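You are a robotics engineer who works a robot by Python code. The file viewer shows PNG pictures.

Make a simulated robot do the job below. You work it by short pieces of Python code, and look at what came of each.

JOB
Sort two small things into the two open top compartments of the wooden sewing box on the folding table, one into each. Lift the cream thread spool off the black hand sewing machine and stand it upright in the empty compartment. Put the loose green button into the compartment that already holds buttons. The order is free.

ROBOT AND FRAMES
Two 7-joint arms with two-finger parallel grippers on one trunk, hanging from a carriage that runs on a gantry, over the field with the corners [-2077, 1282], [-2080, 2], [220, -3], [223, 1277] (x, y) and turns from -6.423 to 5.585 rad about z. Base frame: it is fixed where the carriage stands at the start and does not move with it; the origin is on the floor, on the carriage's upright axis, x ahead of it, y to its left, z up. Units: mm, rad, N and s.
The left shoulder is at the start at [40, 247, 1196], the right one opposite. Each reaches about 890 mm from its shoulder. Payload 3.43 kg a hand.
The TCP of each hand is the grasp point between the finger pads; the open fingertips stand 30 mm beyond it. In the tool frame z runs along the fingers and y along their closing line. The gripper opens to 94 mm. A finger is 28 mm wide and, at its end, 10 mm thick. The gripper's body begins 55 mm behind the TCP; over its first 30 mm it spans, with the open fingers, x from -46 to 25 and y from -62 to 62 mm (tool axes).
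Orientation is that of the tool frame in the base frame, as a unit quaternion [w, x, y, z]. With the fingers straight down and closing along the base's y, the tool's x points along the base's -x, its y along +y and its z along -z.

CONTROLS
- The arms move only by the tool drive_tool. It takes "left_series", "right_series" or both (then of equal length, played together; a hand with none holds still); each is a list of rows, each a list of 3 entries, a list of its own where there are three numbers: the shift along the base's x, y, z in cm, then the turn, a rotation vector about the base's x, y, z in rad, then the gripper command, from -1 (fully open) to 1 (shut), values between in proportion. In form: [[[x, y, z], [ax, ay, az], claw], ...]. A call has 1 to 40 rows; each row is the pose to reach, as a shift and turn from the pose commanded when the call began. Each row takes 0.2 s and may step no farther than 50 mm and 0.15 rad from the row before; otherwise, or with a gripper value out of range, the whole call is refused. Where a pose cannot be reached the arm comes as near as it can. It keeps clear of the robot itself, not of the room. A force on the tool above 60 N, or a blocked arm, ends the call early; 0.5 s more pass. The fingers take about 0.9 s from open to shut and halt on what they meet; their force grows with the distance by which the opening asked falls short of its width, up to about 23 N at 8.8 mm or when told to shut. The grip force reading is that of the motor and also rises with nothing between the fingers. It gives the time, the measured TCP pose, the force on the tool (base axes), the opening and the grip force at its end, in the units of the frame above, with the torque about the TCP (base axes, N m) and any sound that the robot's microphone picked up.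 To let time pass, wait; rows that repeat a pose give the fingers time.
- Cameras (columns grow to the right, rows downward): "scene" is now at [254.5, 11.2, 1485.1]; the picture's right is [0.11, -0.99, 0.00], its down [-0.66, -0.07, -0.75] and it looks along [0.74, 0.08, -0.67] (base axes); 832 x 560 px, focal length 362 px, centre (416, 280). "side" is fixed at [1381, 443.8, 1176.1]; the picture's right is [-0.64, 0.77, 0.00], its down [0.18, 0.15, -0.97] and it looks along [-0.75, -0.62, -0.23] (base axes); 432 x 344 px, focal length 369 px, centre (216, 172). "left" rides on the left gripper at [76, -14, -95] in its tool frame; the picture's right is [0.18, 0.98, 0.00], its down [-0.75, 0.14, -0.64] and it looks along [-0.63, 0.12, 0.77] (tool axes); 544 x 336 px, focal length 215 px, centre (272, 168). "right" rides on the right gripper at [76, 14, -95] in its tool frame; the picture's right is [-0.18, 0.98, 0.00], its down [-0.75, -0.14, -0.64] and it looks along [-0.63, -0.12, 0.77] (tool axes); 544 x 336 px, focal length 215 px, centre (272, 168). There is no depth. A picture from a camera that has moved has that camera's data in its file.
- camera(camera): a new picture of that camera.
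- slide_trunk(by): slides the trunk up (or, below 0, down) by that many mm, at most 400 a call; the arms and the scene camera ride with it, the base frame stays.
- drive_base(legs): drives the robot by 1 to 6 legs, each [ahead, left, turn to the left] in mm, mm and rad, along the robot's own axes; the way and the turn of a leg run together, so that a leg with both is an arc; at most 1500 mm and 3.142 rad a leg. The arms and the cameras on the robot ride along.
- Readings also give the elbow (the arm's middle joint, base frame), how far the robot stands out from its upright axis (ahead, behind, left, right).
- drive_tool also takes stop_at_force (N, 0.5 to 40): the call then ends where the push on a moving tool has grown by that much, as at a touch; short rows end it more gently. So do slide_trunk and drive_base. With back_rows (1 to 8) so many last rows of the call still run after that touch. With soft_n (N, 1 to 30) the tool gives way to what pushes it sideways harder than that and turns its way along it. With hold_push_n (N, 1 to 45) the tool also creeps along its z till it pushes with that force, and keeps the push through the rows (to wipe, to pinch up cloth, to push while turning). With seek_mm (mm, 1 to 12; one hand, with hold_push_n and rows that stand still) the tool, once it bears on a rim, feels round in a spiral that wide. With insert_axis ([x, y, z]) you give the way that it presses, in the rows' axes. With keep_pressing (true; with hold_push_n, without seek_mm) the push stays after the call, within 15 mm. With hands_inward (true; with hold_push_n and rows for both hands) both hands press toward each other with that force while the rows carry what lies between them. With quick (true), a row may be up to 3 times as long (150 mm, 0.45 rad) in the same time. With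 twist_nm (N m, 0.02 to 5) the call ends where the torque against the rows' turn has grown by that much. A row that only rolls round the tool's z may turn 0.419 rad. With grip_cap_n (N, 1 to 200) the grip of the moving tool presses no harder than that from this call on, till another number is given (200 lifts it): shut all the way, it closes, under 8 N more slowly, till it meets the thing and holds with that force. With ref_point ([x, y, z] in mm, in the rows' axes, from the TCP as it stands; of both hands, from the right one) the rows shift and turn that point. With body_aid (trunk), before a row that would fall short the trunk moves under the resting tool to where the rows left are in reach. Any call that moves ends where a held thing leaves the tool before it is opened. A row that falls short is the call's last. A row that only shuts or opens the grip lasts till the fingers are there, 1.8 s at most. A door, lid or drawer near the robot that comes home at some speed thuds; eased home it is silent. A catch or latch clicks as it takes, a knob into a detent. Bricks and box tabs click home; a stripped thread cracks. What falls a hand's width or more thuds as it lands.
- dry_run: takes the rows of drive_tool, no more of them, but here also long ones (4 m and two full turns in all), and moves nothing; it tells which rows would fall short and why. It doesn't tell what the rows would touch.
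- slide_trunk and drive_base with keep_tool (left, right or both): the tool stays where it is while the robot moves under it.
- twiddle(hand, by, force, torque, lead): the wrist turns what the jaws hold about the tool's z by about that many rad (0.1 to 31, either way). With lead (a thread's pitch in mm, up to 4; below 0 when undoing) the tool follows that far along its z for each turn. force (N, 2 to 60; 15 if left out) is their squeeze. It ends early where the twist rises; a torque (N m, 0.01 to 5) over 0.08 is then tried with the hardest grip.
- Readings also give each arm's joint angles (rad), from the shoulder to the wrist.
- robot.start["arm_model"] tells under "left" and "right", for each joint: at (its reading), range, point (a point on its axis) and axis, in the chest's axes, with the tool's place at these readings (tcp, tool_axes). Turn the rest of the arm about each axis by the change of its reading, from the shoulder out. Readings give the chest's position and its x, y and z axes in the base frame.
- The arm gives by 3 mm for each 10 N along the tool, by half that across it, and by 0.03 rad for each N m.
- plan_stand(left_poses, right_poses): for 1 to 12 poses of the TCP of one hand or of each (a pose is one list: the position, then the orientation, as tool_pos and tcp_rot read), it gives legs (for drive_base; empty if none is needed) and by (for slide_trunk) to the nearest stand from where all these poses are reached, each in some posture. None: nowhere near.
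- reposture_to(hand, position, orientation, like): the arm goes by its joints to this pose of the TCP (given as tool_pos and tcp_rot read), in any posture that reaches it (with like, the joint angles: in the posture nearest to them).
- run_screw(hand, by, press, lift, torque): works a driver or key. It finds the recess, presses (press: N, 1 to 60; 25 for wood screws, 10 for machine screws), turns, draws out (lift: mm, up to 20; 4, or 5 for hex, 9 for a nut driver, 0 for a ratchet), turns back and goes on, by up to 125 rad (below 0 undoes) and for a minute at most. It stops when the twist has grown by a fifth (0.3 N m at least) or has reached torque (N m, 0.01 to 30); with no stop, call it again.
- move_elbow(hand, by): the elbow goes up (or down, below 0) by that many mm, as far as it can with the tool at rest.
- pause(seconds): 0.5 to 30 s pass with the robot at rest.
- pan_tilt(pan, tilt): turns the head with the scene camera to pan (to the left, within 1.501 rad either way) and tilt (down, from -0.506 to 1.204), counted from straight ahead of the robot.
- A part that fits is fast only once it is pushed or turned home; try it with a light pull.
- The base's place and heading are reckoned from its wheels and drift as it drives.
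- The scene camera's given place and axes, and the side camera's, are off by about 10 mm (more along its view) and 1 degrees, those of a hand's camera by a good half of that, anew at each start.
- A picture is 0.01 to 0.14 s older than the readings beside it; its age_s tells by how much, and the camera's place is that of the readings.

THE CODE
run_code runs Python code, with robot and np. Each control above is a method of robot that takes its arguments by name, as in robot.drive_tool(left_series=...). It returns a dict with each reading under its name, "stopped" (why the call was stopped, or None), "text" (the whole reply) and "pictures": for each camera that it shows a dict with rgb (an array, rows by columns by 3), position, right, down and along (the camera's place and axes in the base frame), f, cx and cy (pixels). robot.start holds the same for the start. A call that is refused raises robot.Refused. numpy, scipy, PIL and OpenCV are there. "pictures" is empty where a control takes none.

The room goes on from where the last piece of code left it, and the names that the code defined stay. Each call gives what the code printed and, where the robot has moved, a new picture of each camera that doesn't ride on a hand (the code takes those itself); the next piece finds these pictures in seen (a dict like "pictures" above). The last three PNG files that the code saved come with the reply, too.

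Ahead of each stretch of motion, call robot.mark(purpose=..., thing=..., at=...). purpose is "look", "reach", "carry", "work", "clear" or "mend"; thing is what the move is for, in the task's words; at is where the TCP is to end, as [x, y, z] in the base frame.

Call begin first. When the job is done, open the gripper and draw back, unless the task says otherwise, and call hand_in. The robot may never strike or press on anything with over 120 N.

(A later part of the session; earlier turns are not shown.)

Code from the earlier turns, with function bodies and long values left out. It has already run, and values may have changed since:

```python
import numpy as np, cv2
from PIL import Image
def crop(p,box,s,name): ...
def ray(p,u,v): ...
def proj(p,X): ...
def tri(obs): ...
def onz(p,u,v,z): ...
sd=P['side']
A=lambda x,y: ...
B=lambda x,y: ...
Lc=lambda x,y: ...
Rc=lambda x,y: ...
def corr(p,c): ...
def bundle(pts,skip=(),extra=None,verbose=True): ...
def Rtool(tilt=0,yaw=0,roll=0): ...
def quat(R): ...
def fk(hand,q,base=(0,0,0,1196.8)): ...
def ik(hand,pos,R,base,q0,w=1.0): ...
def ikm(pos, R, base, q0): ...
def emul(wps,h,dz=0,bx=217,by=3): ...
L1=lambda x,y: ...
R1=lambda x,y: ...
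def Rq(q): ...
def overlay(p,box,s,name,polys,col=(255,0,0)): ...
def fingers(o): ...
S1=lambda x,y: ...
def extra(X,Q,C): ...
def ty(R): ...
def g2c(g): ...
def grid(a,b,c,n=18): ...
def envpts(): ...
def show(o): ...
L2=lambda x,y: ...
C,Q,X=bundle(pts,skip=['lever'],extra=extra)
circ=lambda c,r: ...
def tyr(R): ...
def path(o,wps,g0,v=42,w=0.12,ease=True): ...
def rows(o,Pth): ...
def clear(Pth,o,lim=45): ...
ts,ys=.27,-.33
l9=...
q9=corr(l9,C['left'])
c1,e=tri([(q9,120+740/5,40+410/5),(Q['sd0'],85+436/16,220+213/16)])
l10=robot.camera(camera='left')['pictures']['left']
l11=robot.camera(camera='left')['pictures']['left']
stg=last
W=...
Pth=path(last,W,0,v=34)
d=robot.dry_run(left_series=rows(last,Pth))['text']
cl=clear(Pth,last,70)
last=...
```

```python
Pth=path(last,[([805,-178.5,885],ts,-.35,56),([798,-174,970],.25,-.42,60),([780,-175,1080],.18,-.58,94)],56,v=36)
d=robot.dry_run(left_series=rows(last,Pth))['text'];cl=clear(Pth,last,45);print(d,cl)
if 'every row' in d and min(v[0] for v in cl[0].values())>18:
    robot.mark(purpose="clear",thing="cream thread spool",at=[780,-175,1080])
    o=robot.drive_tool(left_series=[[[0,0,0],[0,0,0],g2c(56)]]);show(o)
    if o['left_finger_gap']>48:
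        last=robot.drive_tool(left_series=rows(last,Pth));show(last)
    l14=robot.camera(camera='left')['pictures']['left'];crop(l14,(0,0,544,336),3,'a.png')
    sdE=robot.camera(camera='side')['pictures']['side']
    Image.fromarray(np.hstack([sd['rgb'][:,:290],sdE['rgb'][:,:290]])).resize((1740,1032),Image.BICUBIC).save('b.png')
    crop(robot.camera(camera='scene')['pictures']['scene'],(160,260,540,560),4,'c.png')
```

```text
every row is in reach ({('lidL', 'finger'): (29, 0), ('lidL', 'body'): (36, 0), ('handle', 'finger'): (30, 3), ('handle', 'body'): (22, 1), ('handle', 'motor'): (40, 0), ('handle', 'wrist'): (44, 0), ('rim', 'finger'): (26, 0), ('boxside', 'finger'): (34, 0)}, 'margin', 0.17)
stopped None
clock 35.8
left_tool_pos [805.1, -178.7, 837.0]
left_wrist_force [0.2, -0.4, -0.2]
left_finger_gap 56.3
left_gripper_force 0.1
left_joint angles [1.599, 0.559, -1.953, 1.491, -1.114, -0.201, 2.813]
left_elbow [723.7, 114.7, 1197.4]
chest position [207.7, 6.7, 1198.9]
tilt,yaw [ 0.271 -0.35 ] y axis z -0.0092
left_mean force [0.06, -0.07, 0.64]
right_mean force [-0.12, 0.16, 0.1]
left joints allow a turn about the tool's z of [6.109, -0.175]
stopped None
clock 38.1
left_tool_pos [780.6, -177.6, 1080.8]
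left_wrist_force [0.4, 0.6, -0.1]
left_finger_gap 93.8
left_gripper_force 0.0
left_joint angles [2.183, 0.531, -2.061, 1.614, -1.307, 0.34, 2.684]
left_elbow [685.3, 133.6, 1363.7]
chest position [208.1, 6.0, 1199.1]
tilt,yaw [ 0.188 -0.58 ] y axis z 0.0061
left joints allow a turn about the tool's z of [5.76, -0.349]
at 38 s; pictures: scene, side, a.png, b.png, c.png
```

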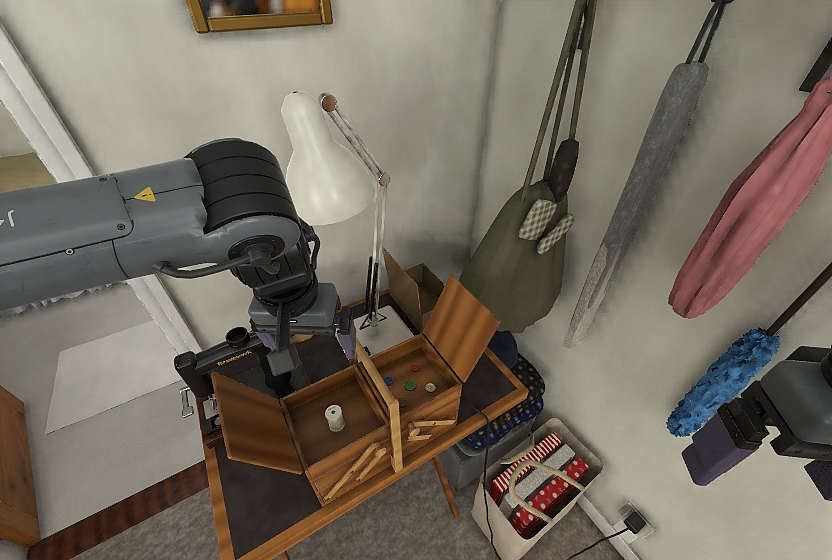

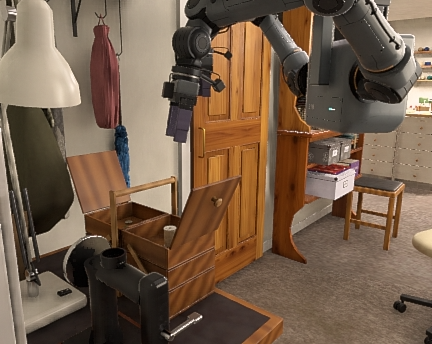

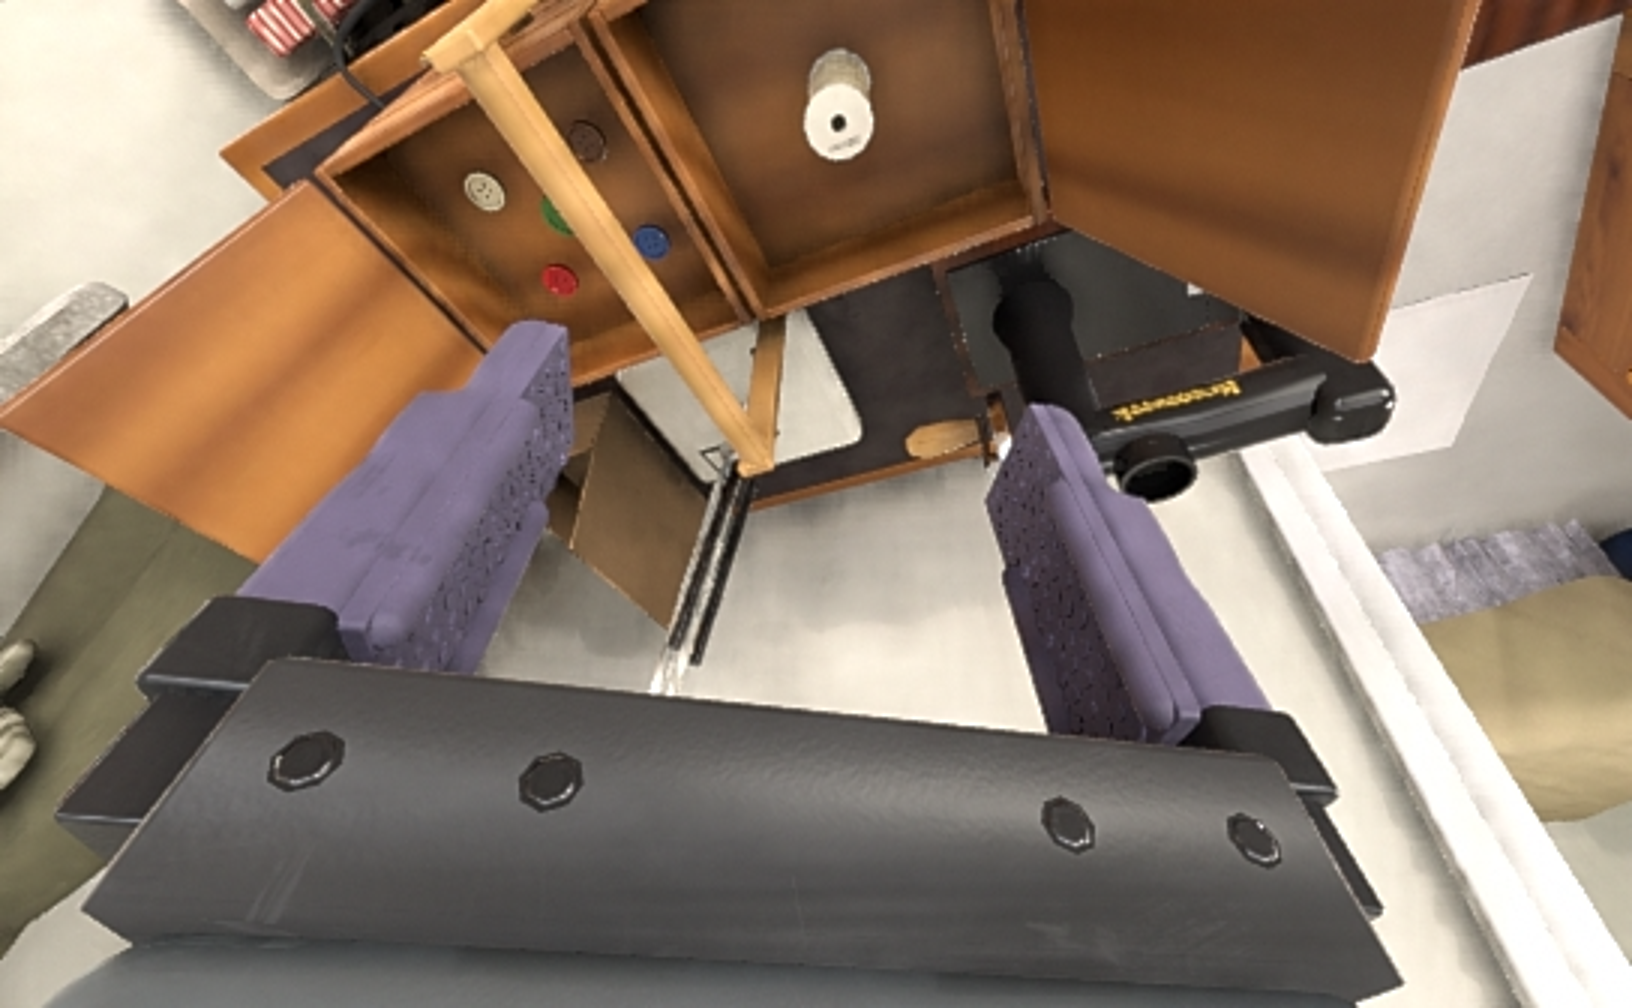

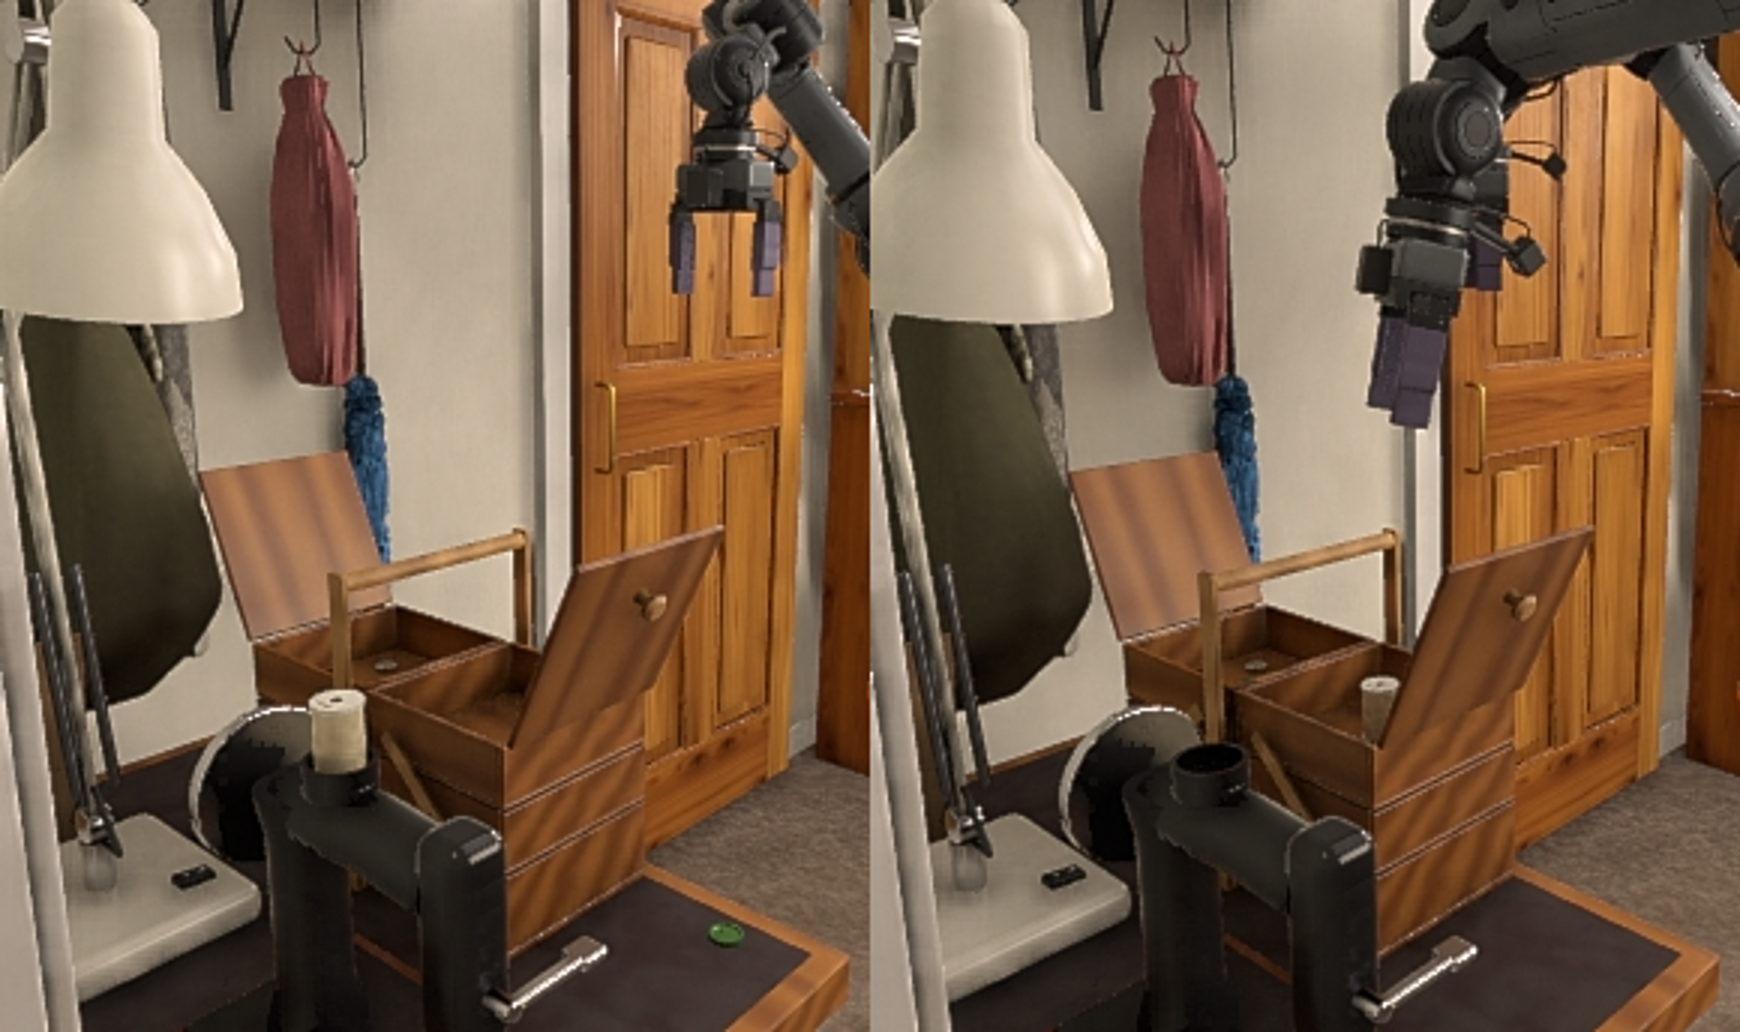

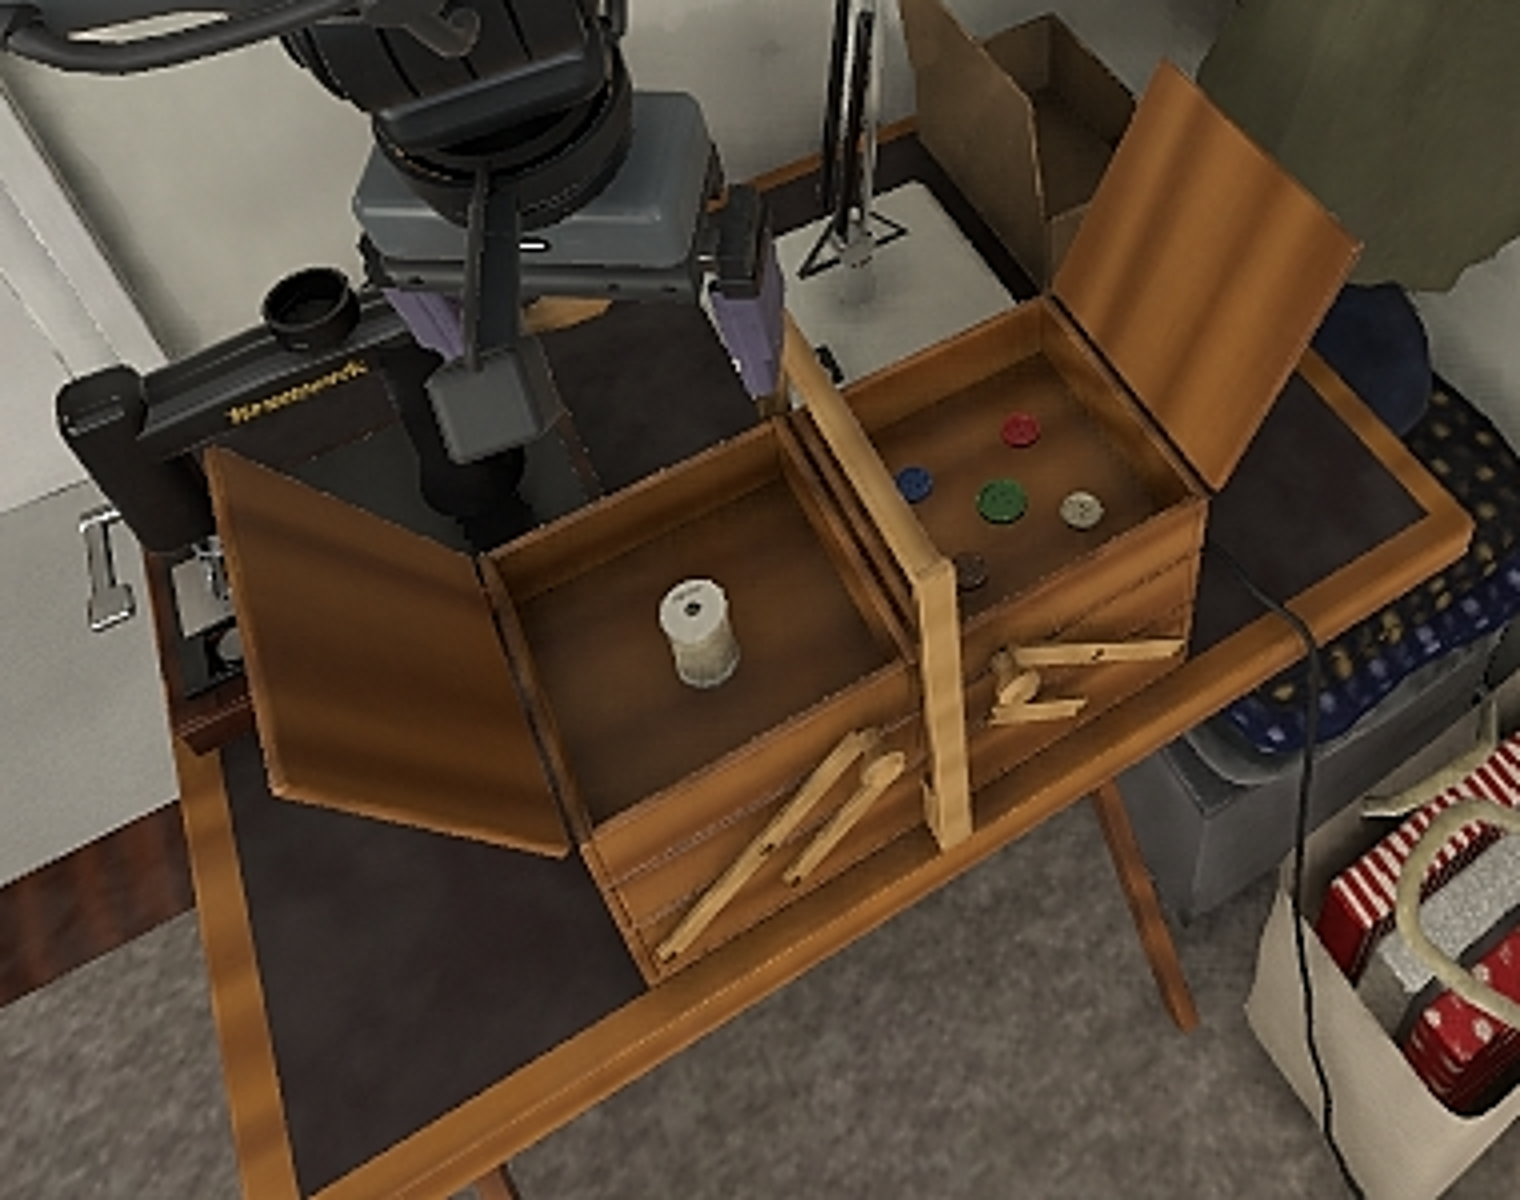

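Request:
hand_in()

```text
Handed in.
```

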